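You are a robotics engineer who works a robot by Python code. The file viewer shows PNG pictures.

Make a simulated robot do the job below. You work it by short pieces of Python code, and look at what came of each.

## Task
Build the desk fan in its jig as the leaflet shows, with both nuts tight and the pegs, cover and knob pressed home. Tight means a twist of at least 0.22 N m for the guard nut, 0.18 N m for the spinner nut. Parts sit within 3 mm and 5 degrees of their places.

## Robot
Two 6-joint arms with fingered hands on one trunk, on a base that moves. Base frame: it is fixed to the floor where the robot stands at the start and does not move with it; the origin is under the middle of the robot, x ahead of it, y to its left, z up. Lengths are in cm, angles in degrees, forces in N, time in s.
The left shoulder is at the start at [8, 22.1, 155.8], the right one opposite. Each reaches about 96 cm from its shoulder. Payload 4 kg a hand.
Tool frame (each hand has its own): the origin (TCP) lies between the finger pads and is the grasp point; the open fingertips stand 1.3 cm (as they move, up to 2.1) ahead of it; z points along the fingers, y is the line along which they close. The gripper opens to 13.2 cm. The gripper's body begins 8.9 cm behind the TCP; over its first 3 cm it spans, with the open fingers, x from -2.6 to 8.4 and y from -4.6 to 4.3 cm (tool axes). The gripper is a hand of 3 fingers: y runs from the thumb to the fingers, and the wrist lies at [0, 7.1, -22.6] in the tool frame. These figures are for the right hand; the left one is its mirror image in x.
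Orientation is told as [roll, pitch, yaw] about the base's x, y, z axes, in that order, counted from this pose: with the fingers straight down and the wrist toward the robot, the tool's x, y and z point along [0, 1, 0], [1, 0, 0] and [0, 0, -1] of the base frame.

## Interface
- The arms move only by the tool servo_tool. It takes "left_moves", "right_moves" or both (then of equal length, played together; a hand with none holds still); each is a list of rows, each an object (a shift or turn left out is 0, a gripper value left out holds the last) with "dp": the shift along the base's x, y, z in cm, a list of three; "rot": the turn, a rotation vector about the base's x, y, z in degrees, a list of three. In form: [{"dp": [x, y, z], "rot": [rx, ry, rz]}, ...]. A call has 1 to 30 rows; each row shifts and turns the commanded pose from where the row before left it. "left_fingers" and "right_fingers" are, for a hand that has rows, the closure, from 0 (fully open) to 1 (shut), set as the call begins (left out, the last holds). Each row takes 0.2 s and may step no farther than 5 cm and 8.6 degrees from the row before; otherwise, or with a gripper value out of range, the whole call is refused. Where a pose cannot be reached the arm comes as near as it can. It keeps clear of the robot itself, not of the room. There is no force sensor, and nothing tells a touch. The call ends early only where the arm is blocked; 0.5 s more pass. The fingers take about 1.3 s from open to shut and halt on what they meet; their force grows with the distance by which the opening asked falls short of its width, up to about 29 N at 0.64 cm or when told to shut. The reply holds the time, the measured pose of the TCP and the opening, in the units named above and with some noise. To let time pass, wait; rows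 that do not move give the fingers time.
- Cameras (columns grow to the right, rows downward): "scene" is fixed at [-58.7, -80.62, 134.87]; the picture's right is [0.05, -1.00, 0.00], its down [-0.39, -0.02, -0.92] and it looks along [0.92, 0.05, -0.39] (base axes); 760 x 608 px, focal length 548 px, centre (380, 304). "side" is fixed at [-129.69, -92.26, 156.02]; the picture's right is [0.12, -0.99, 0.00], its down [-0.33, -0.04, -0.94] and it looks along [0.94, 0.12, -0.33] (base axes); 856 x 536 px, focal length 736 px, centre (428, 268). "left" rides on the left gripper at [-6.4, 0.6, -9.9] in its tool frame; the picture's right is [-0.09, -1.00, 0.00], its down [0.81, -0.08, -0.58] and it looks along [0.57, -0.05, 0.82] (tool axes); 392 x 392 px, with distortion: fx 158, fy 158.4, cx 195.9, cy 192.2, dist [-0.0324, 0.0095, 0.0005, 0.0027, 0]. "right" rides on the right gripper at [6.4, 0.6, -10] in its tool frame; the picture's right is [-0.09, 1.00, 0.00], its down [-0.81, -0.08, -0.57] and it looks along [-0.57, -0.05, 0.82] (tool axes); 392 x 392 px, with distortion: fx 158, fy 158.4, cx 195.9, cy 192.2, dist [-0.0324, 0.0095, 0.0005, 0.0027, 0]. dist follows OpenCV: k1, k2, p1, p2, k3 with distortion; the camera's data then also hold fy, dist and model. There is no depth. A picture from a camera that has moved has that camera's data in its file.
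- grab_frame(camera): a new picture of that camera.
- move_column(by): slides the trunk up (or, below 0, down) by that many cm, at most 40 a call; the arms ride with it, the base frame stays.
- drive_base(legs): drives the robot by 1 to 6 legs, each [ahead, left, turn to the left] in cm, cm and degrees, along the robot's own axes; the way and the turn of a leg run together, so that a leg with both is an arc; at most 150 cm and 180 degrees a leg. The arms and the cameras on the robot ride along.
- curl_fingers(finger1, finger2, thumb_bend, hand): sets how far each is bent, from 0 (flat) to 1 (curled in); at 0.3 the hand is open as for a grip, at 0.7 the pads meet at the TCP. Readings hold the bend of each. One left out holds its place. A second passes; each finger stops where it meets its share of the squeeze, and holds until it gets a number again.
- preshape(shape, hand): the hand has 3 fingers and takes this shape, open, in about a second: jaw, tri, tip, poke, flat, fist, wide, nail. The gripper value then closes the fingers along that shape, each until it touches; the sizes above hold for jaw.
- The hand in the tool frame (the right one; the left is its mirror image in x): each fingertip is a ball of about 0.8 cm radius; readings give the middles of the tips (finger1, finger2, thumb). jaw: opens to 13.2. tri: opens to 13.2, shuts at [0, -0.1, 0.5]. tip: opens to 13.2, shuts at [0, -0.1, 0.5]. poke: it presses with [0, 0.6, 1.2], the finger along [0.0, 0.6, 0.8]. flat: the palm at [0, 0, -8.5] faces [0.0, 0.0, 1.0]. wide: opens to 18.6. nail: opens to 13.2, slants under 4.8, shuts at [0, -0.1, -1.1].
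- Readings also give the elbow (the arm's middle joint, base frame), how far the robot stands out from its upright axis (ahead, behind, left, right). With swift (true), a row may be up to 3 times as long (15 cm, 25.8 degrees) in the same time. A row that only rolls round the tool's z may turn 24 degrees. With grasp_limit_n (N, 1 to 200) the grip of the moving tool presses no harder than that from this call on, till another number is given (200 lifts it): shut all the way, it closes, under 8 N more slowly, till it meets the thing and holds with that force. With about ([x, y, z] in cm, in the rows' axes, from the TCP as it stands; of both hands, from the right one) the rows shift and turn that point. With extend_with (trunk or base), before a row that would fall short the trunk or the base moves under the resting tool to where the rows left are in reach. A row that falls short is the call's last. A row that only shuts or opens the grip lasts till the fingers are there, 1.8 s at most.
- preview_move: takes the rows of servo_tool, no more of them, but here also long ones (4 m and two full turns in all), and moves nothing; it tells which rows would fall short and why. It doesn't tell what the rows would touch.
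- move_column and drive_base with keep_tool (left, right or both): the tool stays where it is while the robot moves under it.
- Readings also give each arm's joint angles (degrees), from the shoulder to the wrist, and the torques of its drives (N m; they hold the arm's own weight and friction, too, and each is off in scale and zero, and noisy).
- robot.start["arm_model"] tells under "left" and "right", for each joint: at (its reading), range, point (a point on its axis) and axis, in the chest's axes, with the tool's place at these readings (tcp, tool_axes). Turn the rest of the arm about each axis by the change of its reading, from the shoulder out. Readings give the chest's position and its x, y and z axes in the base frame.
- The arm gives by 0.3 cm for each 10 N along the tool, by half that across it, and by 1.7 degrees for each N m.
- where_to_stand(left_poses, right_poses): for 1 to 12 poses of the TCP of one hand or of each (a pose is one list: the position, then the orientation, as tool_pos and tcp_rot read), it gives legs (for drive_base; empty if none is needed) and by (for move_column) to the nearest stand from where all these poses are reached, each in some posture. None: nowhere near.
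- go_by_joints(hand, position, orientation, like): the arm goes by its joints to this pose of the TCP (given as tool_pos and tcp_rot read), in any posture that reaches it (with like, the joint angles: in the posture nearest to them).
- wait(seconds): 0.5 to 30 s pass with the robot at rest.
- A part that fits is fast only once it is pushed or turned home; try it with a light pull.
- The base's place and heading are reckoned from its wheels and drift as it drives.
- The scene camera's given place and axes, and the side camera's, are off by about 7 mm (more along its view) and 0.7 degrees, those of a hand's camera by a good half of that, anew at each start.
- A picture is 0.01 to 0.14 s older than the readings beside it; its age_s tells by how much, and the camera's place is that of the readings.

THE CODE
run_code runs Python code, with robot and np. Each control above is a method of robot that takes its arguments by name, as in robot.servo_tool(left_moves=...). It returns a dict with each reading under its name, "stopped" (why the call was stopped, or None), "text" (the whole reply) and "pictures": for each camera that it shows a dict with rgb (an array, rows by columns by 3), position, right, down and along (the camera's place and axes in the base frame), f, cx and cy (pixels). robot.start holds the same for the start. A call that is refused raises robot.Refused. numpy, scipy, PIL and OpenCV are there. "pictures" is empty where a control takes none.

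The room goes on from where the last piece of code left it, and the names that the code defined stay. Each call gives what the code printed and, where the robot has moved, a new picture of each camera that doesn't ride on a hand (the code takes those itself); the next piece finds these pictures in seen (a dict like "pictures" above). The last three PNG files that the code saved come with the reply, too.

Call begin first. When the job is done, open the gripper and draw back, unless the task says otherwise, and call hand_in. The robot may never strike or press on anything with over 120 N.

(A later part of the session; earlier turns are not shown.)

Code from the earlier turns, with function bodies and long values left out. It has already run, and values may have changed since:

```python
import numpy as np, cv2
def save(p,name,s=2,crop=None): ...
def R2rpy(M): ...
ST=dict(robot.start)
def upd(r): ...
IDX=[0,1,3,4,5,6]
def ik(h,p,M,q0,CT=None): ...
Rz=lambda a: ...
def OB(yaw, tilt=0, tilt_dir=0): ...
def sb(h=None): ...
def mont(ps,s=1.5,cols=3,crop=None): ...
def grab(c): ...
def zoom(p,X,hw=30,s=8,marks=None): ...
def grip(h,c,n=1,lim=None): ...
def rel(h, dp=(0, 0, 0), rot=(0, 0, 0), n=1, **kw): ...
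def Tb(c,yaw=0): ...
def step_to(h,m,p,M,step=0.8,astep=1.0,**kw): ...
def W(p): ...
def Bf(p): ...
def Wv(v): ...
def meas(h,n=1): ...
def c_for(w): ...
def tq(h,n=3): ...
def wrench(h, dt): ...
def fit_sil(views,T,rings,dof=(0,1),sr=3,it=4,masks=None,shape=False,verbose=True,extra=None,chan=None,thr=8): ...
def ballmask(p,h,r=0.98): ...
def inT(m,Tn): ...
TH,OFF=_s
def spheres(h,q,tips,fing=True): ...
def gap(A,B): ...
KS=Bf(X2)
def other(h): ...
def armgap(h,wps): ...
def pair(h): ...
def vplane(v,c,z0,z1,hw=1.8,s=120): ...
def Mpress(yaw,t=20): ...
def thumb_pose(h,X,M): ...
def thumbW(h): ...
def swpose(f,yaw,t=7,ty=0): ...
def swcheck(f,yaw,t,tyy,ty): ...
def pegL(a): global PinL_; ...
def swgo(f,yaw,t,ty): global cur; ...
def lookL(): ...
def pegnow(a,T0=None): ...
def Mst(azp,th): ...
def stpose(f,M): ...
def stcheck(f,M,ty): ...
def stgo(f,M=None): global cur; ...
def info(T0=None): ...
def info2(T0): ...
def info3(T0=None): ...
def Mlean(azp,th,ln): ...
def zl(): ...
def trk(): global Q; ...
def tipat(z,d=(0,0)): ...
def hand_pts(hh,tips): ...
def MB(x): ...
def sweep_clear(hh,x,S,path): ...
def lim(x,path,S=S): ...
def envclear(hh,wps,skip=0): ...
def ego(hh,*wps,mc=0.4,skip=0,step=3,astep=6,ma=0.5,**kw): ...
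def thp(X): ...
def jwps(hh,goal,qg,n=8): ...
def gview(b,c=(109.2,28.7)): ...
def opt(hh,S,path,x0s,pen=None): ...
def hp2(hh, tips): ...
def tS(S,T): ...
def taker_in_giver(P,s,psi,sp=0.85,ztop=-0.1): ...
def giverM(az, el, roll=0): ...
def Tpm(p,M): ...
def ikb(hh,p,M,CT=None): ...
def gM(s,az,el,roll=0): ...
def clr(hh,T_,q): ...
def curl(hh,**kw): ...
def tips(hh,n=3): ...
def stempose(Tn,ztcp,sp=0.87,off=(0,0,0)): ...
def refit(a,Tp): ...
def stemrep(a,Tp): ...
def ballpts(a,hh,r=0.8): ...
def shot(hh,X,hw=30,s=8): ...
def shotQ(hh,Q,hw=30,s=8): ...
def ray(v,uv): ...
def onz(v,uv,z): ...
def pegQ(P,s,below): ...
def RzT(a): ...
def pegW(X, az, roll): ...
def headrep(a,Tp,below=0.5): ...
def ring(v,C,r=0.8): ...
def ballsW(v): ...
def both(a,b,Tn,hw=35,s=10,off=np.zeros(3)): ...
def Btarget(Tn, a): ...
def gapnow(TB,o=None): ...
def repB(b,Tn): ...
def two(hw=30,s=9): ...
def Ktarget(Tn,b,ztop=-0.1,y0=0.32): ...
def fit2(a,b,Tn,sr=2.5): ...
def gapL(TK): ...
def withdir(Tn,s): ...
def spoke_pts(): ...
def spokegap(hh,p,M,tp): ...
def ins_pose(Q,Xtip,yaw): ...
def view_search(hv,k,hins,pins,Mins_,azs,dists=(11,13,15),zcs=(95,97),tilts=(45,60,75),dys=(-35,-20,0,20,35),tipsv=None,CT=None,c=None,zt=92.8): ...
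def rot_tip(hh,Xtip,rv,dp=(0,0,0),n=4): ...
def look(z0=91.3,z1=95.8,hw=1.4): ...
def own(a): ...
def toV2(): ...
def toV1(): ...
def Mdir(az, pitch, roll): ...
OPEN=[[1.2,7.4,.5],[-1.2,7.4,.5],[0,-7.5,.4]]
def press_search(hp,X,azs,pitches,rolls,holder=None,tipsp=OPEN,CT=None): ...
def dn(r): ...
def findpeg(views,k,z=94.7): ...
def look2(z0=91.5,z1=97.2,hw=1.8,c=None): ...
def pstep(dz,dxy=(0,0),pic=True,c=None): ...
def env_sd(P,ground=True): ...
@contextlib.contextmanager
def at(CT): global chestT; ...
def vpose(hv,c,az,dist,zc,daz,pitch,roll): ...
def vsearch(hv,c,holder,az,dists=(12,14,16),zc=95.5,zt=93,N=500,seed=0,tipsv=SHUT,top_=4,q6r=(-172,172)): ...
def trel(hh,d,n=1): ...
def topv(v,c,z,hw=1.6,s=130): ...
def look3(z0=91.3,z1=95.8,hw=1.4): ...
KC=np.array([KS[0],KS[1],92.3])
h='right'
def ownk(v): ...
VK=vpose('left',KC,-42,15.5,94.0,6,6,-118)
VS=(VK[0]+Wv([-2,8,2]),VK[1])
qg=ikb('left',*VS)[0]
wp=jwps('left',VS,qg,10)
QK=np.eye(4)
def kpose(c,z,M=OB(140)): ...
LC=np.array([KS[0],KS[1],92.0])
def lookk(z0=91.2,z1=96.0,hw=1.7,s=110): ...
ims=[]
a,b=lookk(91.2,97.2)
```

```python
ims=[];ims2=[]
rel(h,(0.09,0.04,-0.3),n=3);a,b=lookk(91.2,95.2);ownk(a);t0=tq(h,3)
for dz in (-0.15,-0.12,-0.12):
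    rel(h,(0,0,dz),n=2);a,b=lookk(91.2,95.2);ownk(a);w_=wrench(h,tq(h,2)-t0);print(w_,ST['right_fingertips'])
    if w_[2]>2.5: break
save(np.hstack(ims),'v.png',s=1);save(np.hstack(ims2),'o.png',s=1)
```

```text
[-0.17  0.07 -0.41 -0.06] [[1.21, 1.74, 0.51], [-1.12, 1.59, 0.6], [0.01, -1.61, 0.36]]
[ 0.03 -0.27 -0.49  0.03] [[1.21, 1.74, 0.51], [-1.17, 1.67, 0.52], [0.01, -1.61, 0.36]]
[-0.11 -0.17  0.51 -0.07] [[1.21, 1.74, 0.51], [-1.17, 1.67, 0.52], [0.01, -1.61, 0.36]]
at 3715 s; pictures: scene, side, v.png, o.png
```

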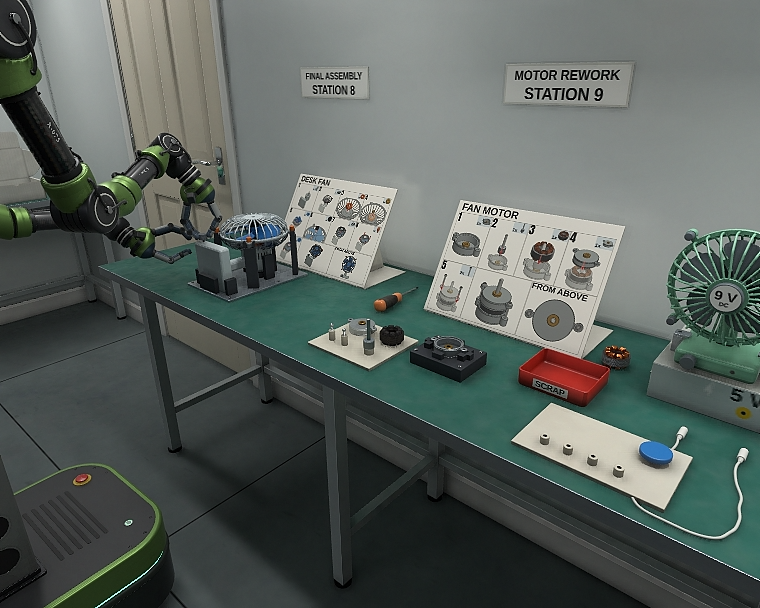

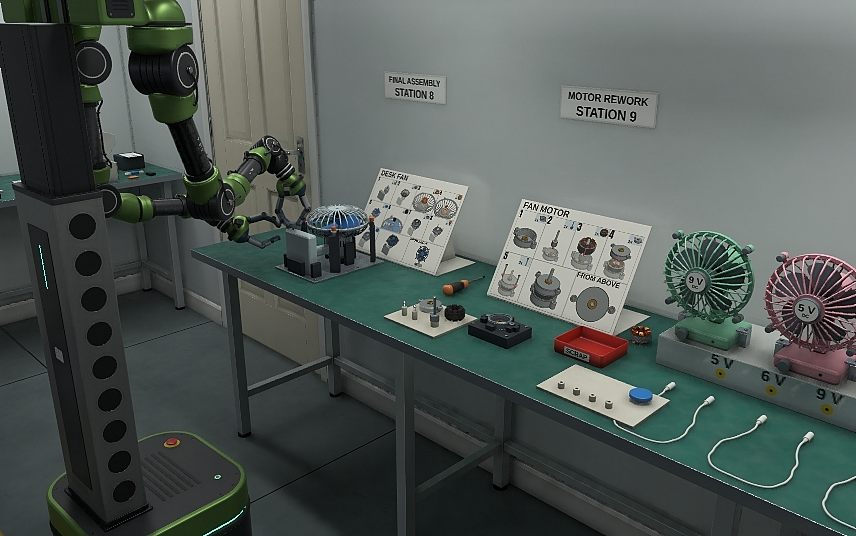

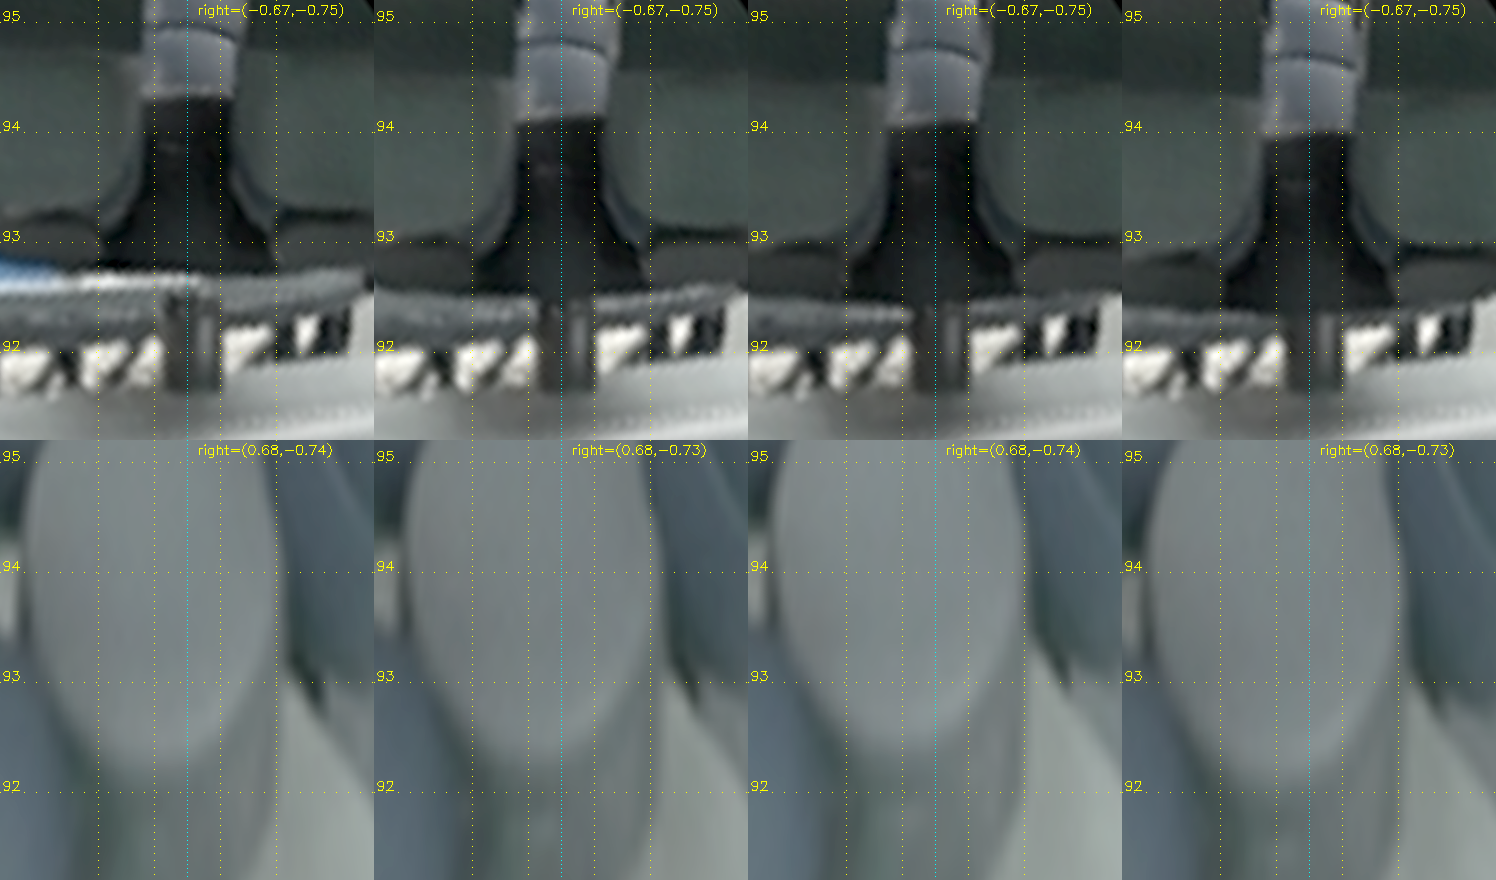

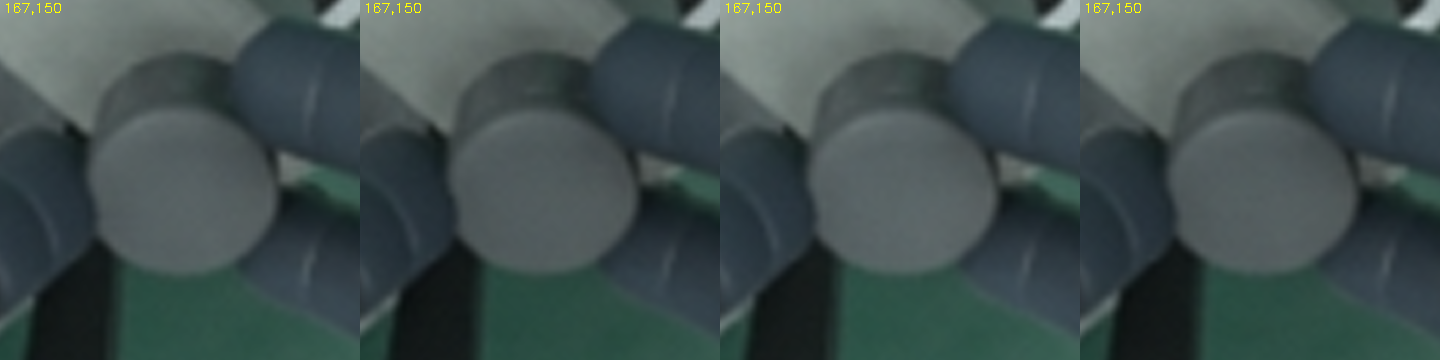

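```python
ims=[];ims2=[]
for dz in (-0.12,-0.12,-0.12,-0.12):
    rel(h,(0,0,dz),n=2);a,b=lookk(91.2,95.2);ownk(a);w_=wrench(h,tq(h,2)-t0);print(w_,ST['right_fingertips'])
    if w_[2]>3.5: break
save(np.hstack(ims),'v.png',s=1);save(np.hstack(ims2),'o.png',s=1)
```

```text
[-0.9   0.04  0.02 -0.  ] [[1.21, 1.74, 0.51], [-1.27, 1.46, 0.49], [-0.03, -1.71, 0.44]]
[-0.73  0.22 -0.01  0.03] [[1.27, 1.59, 0.57], [-1.27, 1.46, 0.49], [-0.03, -1.71, 0.44]]
[-1.17  0.6  -0.13 -0.  ] [[1.16, 1.64, 0.44], [-1.2, 1.56, 0.53], [-0.03, -1.71, 0.44]]
[-0.79  0.45  0.33  0.06] [[1.16, 1.64, 0.44], [-1.2, 1.56, 0.53], [-0.03, -1.71, 0.44]]
at 3724 s; pictures: scene, side, v.png, o.png
```

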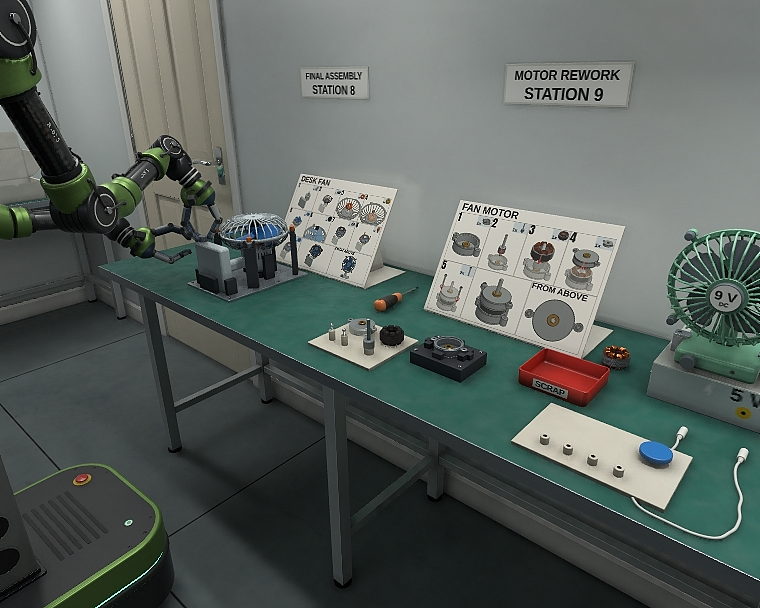

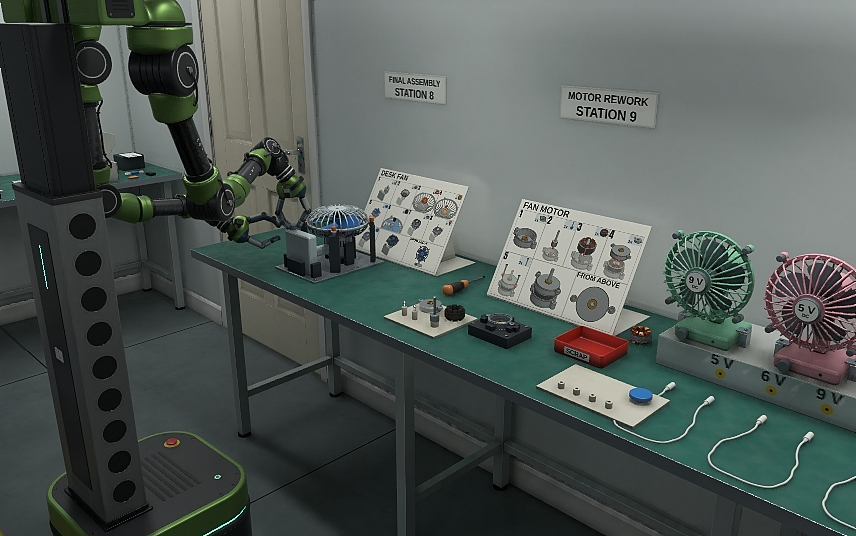

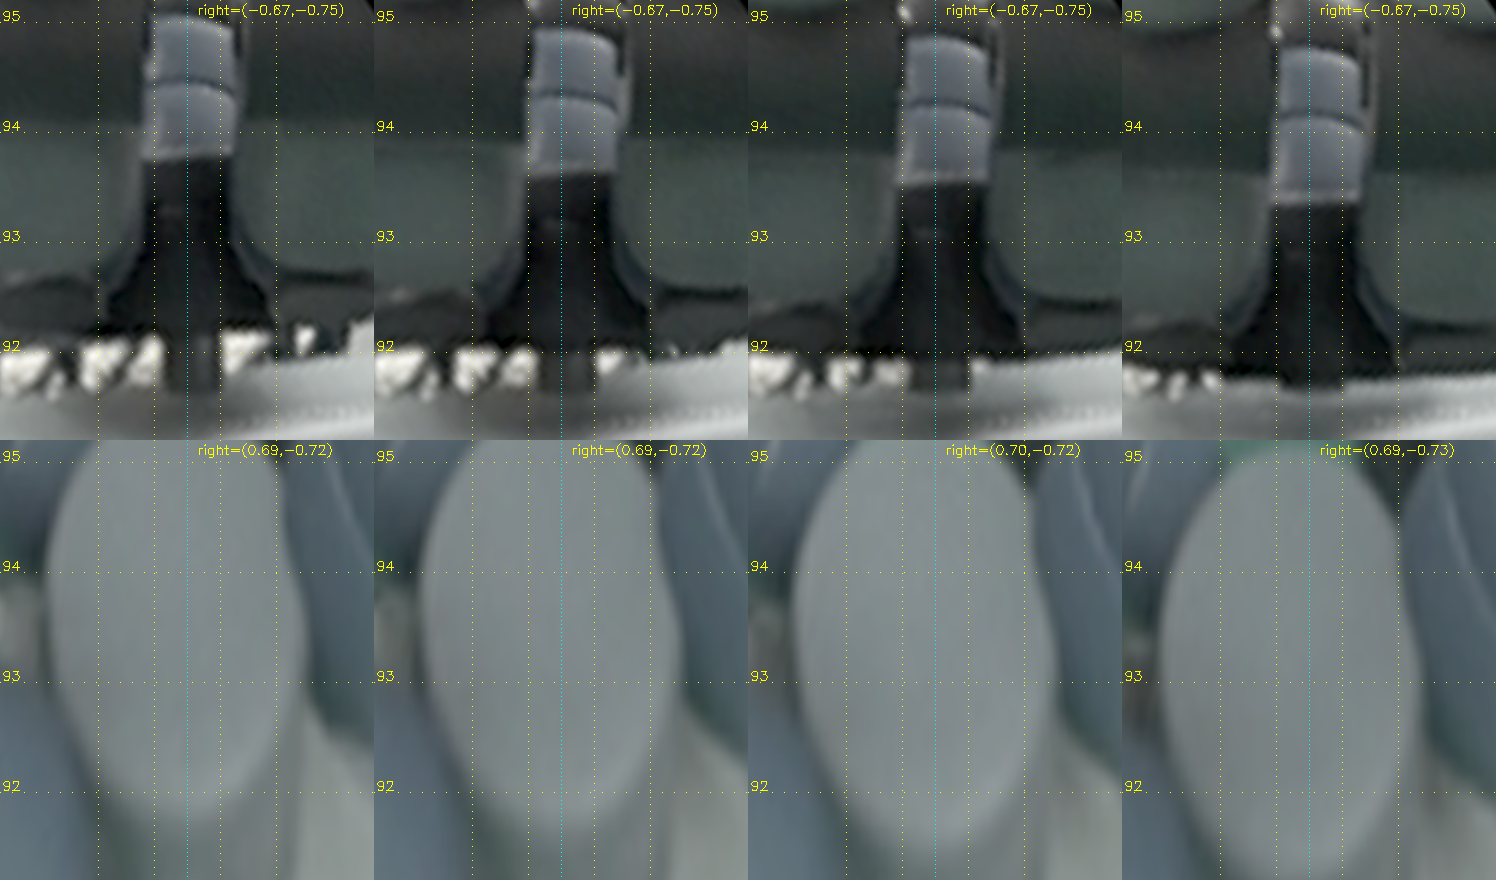

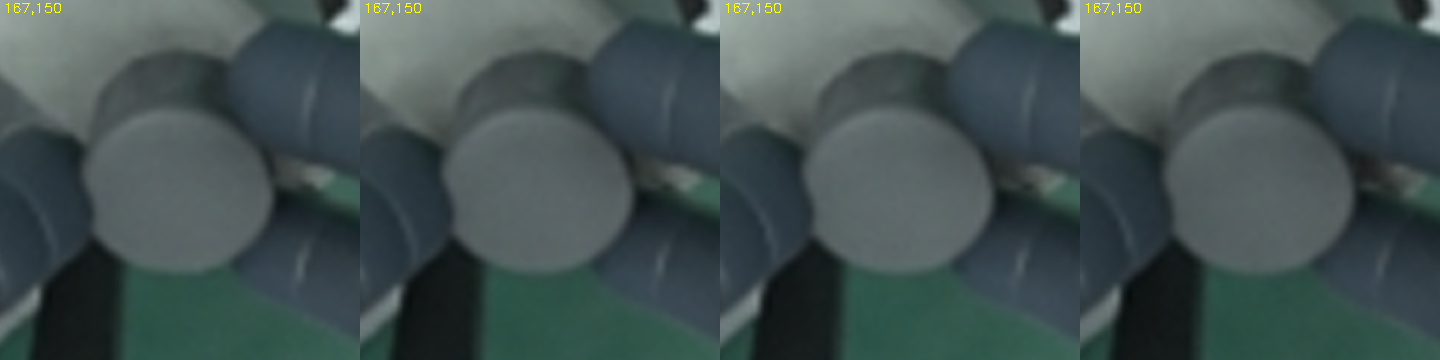

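```python
ims=[];ims2=[]
for d in ((-0.04,0.02,-0.1),(0,0,-0.1),(0,0,-0.1),(0,0,-0.1)):
    rel(h,d,n=2);a,b=lookk(91.0,94.5);ownk(a);w_=wrench(h,tq(h,2)-t0);print(w_,ST['right_fingertips'])
    if w_[2]>3.0: break
save(np.hstack(ims),'v.png',s=1);save(np.hstack(ims2),'o.png',s=1)
```

```text
[-0.88  0.27  0.57  0.04] [[1.16, 1.64, 0.44], [-1.2, 1.56, 0.53], [-0.03, -1.71, 0.44]]
[-0.21 -0.31  0.88  0.02] [[1.16, 1.64, 0.44], [-1.2, 1.56, 0.53], [-0.03, -1.71, 0.44]]
[-0.64  0.52  1.61 -0.02] [[1.16, 1.64, 0.44], [-1.2, 1.56, 0.53], [-0.03, -1.71, 0.44]]
[-1.36  0.27  3.69  0.04] [[1.21, 1.56, 0.47], [-1.2, 1.56, 0.53], [-0.03, -1.71, 0.44]]
at 3733 s; pictures: scene, side, v.png, o.png
```

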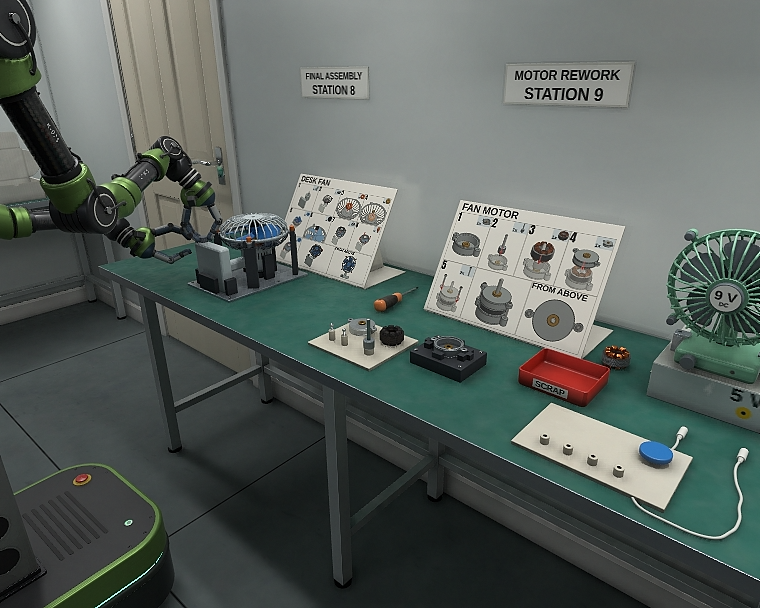

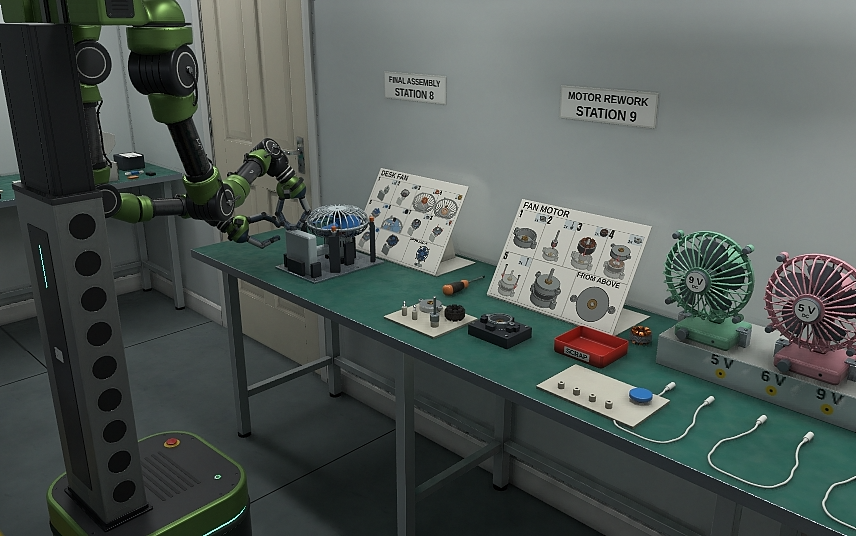

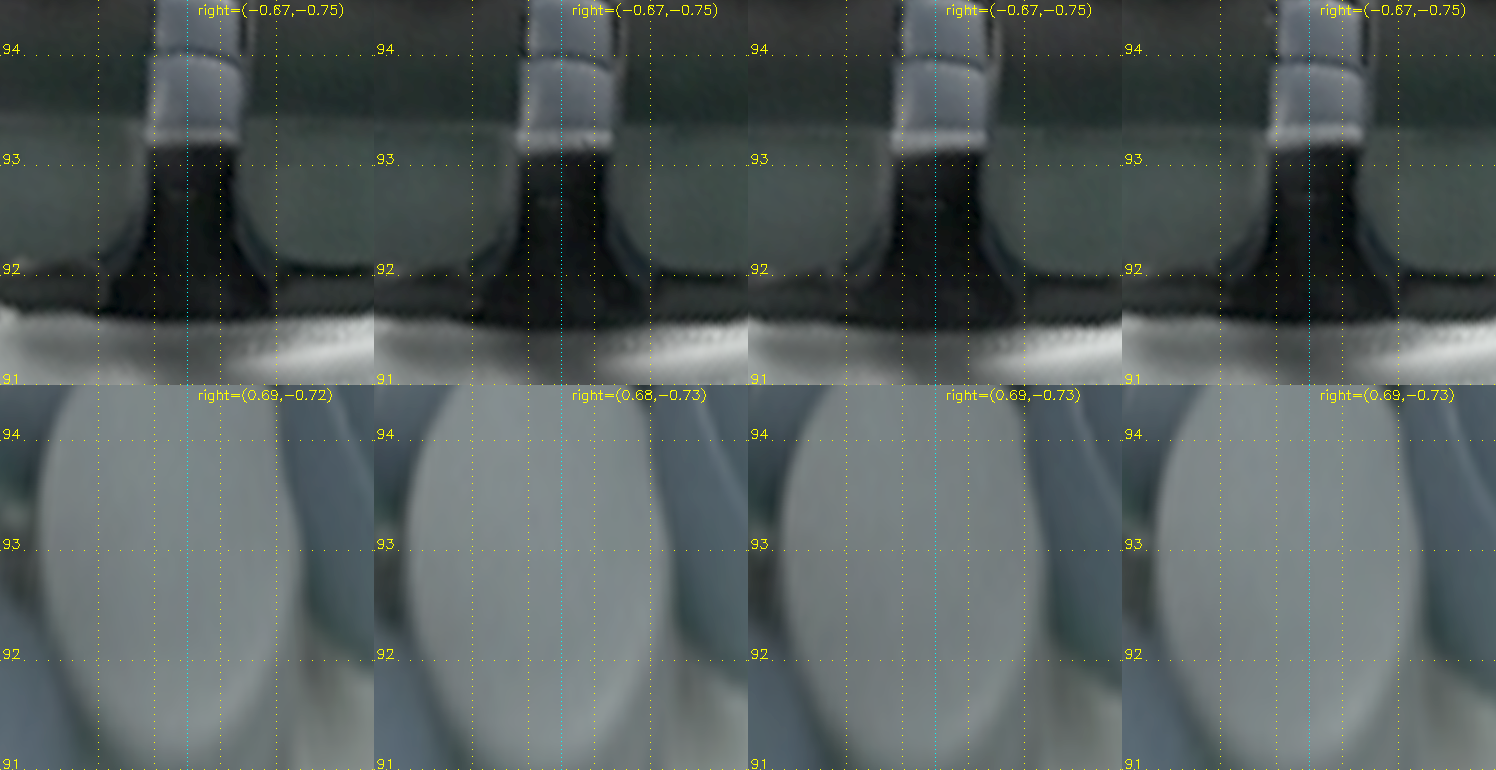

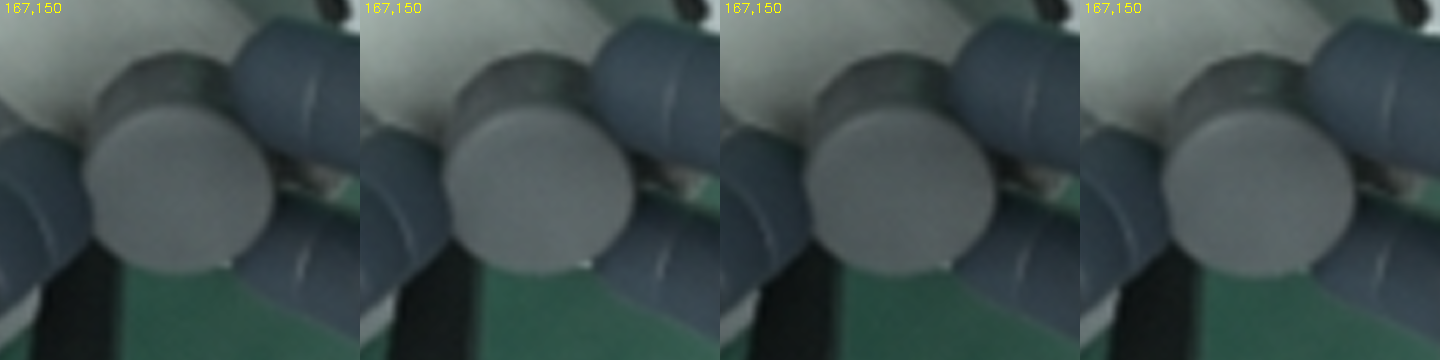

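```python
rel(h,(0,0,0.15),n=2);grip(h,c_for(3.6),n=1,lim=200);rel(h,(0,0,4.5),n=5)
ims=[];a,b=lookk(91.0,94.5)
KN=np.array([[1.2,0],[1.2,-1.5]])
Tk=fit_sil([a,b],Tb([KS[0],KS[1],93.22]),KN,dof=(0,1,2),sr=3,masks=[ballmask(a,'right'),ballmask(b,'left')]);PC=Bf(Tk[:3,3]);print(PC)
save(np.hstack([vplane(b,LC,91,94.5,hw=2,s=150),zoom(a,Tk[:3,3],hw=26,s=10)[:520].repeat(1,0)[np.r_[0:520,[519]*5]]]),'v.png',s=1)
Sl=spheres('left',ST['left_joint angles'],ST['left_fingertips'])
for yw in range(90,200,15):
    M=Mpress(yw);p=W([PC[0],PC[1],93.9])-M@np.array(OPEN[2]);q,e,mg=ik('right',p,M,ST['right_joint angles'])
    Sx=hand_pts('right',OPEN);ce=(env_sd((p+Sx[:,:3]@M.T-OFF)@Rz(TH))-Sx[:,3])
    print(yw,q[IDX].round(0),round(e,2),round(mg),'gap',round(gap(Sl,spheres('right',q,OPEN)),1),'spoke',round(spokegap('right',p,M,OPEN),2),'env',ce[3:].min().round(2))
```

```text
sil (array([82.5 , 34.59, 93.26]), array([ 0.,  0., -0.]))  n 83 med 0.26
[82.497 34.591 93.259]
90 [ -27.   27.   83.  -20. -119.  -70.] 0.0 -4 gap 2.9 spoke 4.89 env 3.47
105 [ -28.   25.   87.  -21. -115.  -84.] 0.0 0 gap 2.5 spoke 4.85 env 3.47
120 [ -28.   23.   90.  -21. -111.  -99.] 0.0 4 gap 2.7 spoke 4.8 env 3.47
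135 [ -28.   20.   93.  -20. -107. -113.] 0.0 8 gap 1.8 spoke 4.75 env 3.47
150 [ -27.   18.   96.  -17. -104. -127.] 0.0 11 gap 2.1 spoke 4.72 env 3.47
165 [ -26.   17.   99.  -13. -100. -142.] 0.0 15 gap 4.3 spoke 4.72 env 3.47
180 [ -24.   15.  101.   -9.  -98. -157.] 0.0 15 gap 6.9 spoke 4.73 env 3.47
195 [ -23.   15.  102.   -3.  -97. -172.] 0.0 0 gap 6.9 spoke 4.75 env 3.47
at 3736 s; pictures: scene, side, v.png
```

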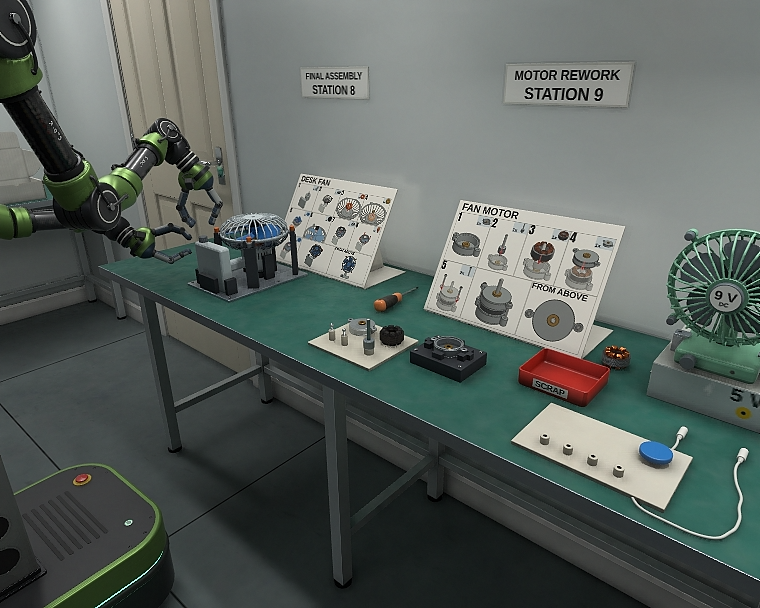

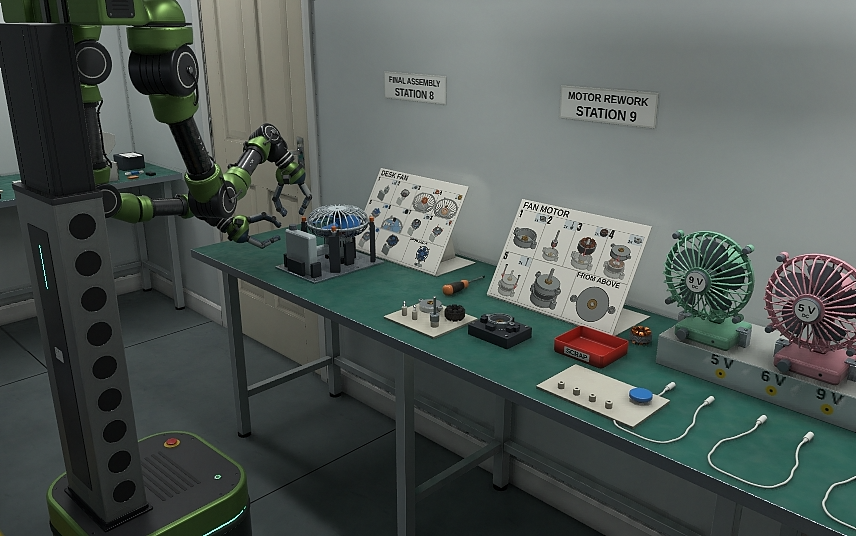

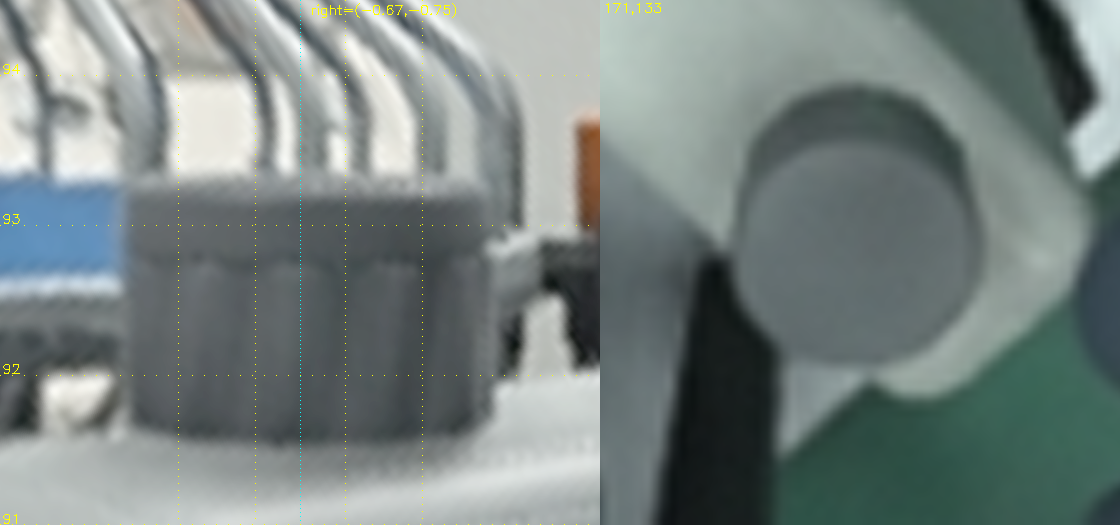

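```python
ego(h,(W([79,33,102]),OB(160)),step=1.5,astep=4)
grip(h,0.0,n=1,lim=200);MP=Mpress(175)
ego(h,thumb_pose(h,W([PC[0],PC[1],98]),MP),step=1.5,astep=4)
ego(h,thumb_pose(h,W([PC[0]-0.15,PC[1]-0.1,94.9]),MP),step=1.0,astep=4,skip=3)
ims=[];a,b=lookk(91.2,96.5,1.8);print(Bf(thumbW(h)))
n_=ims[-1].shape[0]//2;save(np.hstack([ims[-1][:n_],ims[-1][n_:]]),'v.png',s=1)
```

```text
hand 5.13 arm 19.59 margin 19 err 0.00 gap 8.8
hand 4.48 arm 19.23 margin 10 err 0.00 gap 8.3
hand 4.45 arm 16.62 margin 15 err 0.00 gap 7.0
[82.443 34.67  94.867]
at 3743 s; pictures: scene, side, v.png
```

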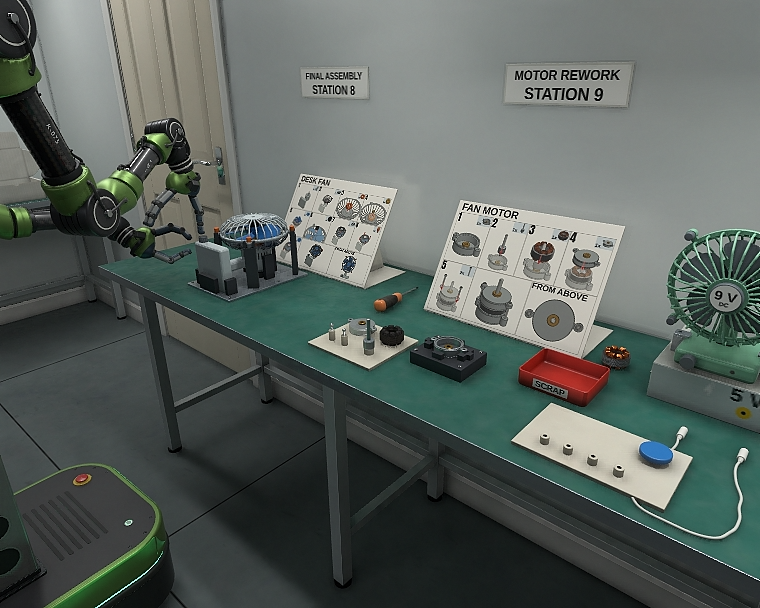

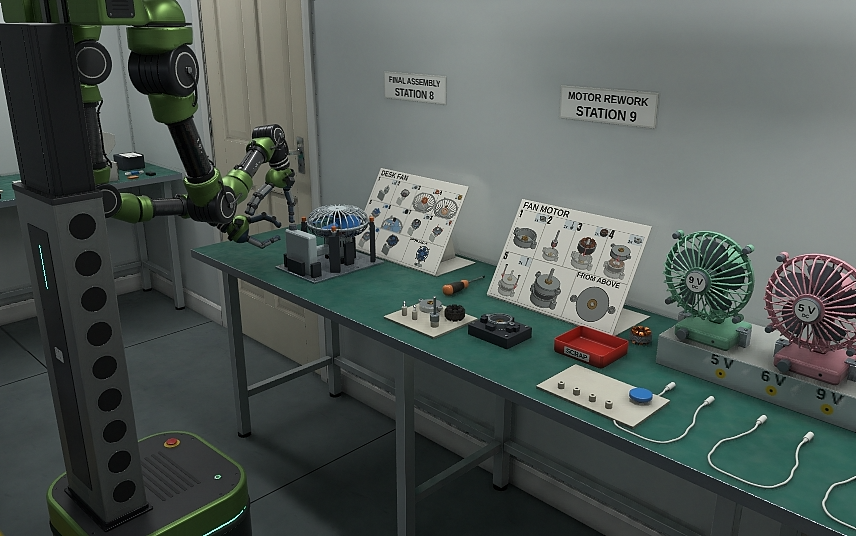

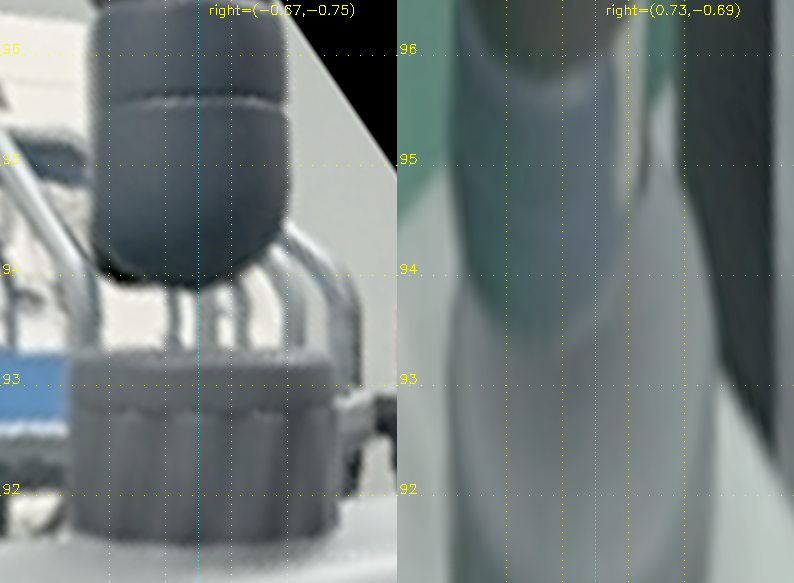

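```python
ims=[]
rel(h,(0.05,-0.28,-0.45),n=3);t0=tq(h,3)
def pstep2(dz,dxy=(0,0),z0=91.2,z1=95.5,hw=1.6,s=90):
    rel(h,(dxy[0],dxy[1],dz),n=2);w_=wrench(h,tq(h,2)-t0);print(w_,Bf(thumbW(h)).round(2))
    b=grab(other(h));ims.append(vplane(b,LC,z0,z1,hw=hw,s=s));return w_
for i in range(12):
    w_=pstep2(-0.25,(-0.05,0) if i>0 else (0,0))
    if w_[2]>23: break
ims=ims[::2]+[ims[-1]]
save(np.hstack(ims),'v.png',s=0.9)
```

```text
[-0.49  0.19  2.33  0.01] [82.52 34.24 94.32]
[-0.78 -0.49  7.07 -0.01] [82.38 34.34 94.14]
[-0.35 -1.46 10.93  0.  ] [82.44 34.46 94.26]
[-0.41 -0.88 15.07 -0.04] [82.58 34.47 94.26]
[ 0.17 -1.29 17.5  -0.07] [82.45 34.26 94.31]
[ 0.75 -1.97 19.55 -0.1 ] [82.44 34.42 94.19]
[ 1.26 -2.37 24.53 -0.1 ] [82.44 34.42 94.24]
at 3758 s; pictures: scene, side, v.png
```

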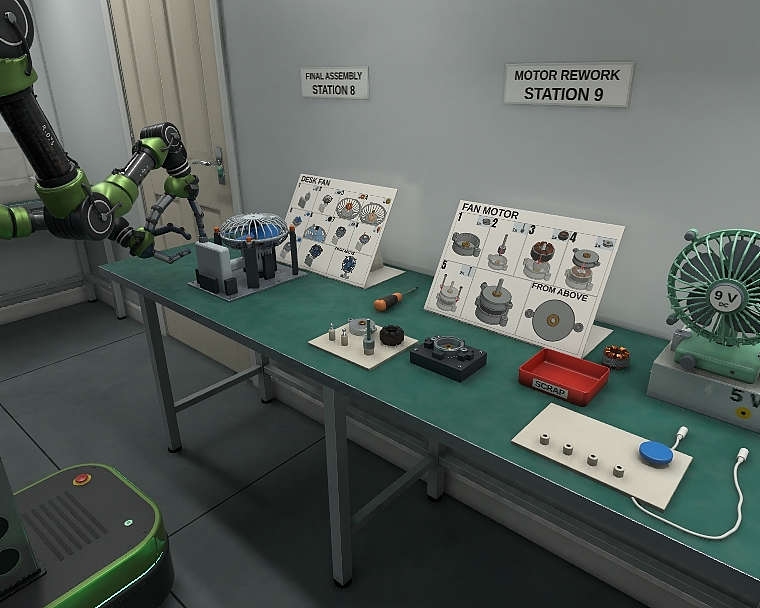

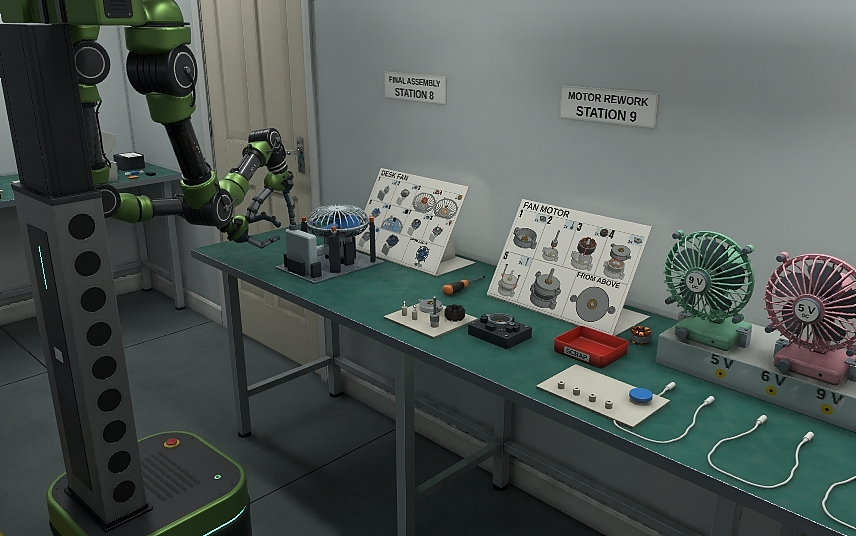

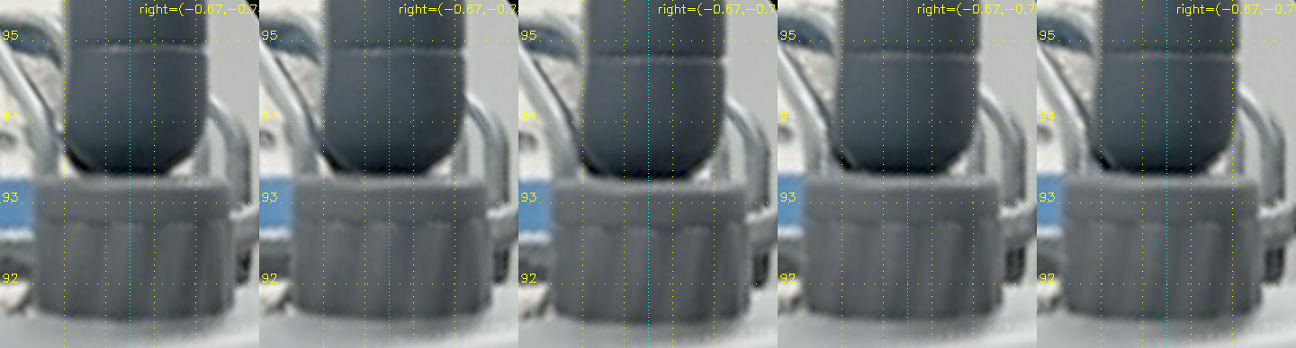

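```python
rel(h,(0.3,0,1.6),n=4);rel(h,(0,0,4),n=3)
ego(h,(W([79,33.5,103]),OB(160)),step=1.5,astep=4,skip=3)
grip(h,c_for(3.8),n=1,lim=200)
KT=np.array([82.62,34.32,93.25])
ego(h,kpose(KT,96.0),step=1.5,astep=4)
v=meas(h);Tk=fit_sil([v],Tb(KT),KN,sr=3,masks=[ballmask(v,h)]);print(inT(v,Tk)[:3,3].round(2))
Xk=Tk[:3,3];M=OB(140)
step_to(h,v,Xk-M@np.array([-0.08,0.3,-0.05]),M,step=0.6);v=meas(h);Tk=fit_sil([v],Tk,KN,sr=3,masks=[ballmask(v,h)]);print(inT(v,Tk)[:3,3].round(2))
ims=[];a,b=lookk(91,95);save(ims[0],'v.png',s=1)
```

```text
hand 8.20 arm 21.61 margin 16 err 0.00 gap 8.5
hand 2.07 arm 14.52 margin 20 err 0.00 gap 5.4
sil (array([82.67, 34.49, 93.25]), array([ 0.,  0., -0.]))  n 48 med 0.36
[-0.16  0.24  2.82]
sil (array([82.52, 34.45, 93.25]), array([ 0.,  0., -0.]))  n 46 med 0.25
[-0.08  0.31 -0.07]
at 3769 s; pictures: scene, side, v.png
```

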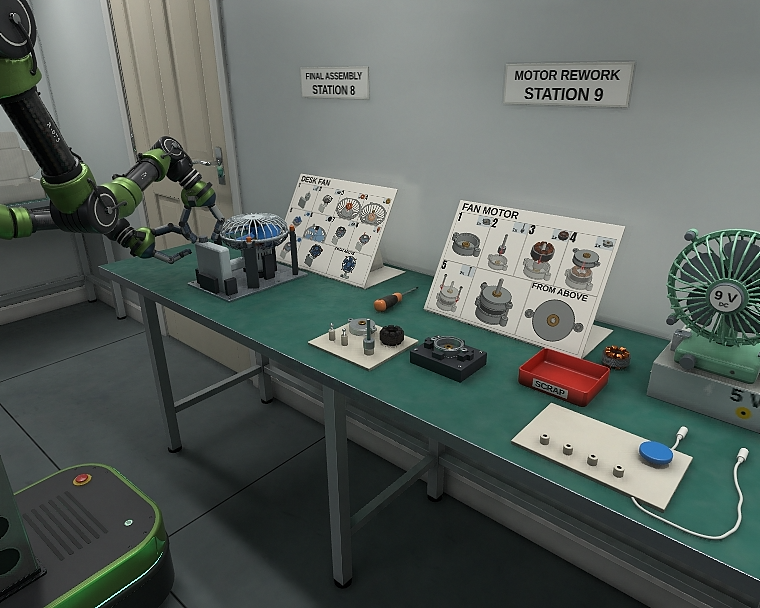

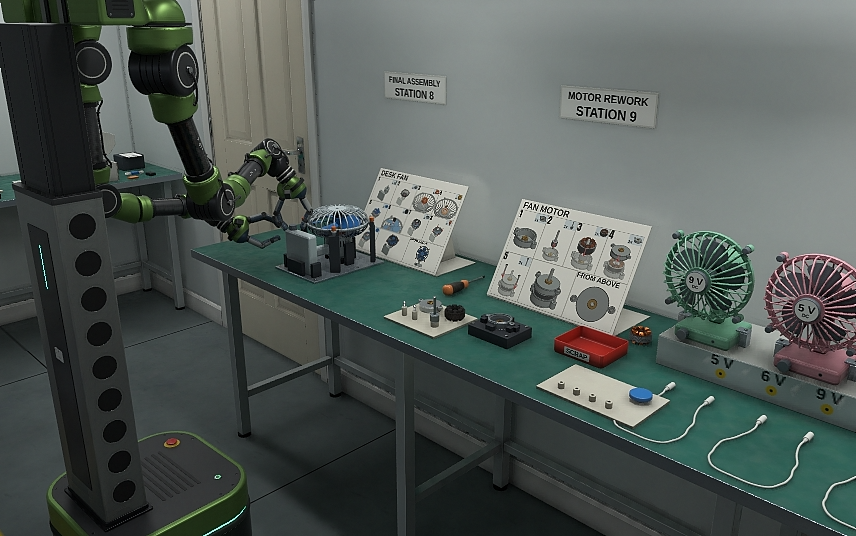

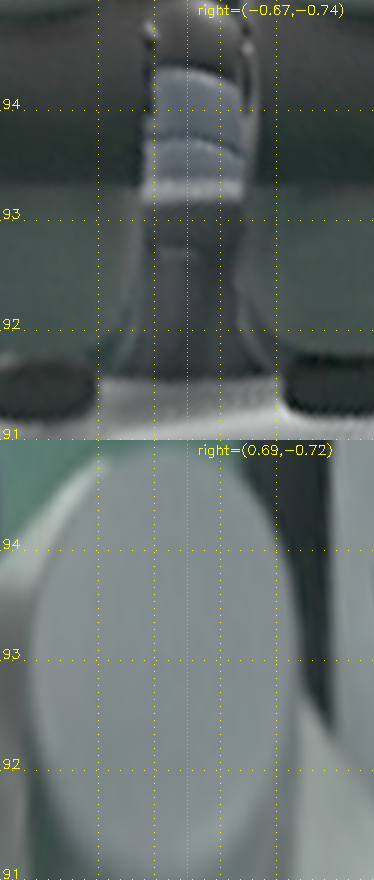

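```python
rel(h,(0,0,0.12),n=1)
grip(h,1.0,n=1,lim=4);upd(robot.wait(seconds=1));print(ST['right_fingertips'])
ims=[];ims2=[];a,b=lookk(91,94.5,1.5);ownk(a);t0=tq(h,3)
for i in range(4):
    rel(h,(0,0,0.1),n=2);a,b=lookk(91,94.5,1.5);ownk(a);w_=wrench(h,tq(h,3)-t0);print(w_,Bf(a['tp']).round(2))
    if w_[2]<-2.5: break
save(np.hstack([i_[:385] for i_ in ims]),'v.png',s=0.9);save(np.hstack(ims2),'o.png',s=0.8)
```

```text
[[1.15, 1.73, 0.56], [-1.16, 1.63, 0.58], [-0.01, -1.69, 0.4]]
[ 0.4  -0.53 -1.49 -0.05] [82.73 34.28 93.45]
[ 0.35 -0.18 -1.09 -0.03] [82.74 34.29 93.57]
[ 0.03 -0.37 -0.75 -0.03] [82.76 34.3  93.58]
[ 0.39 -0.16 -0.48 -0.  ] [82.78 34.29 93.75]
at 3786 s; pictures: scene, side, v.png, o.png
```

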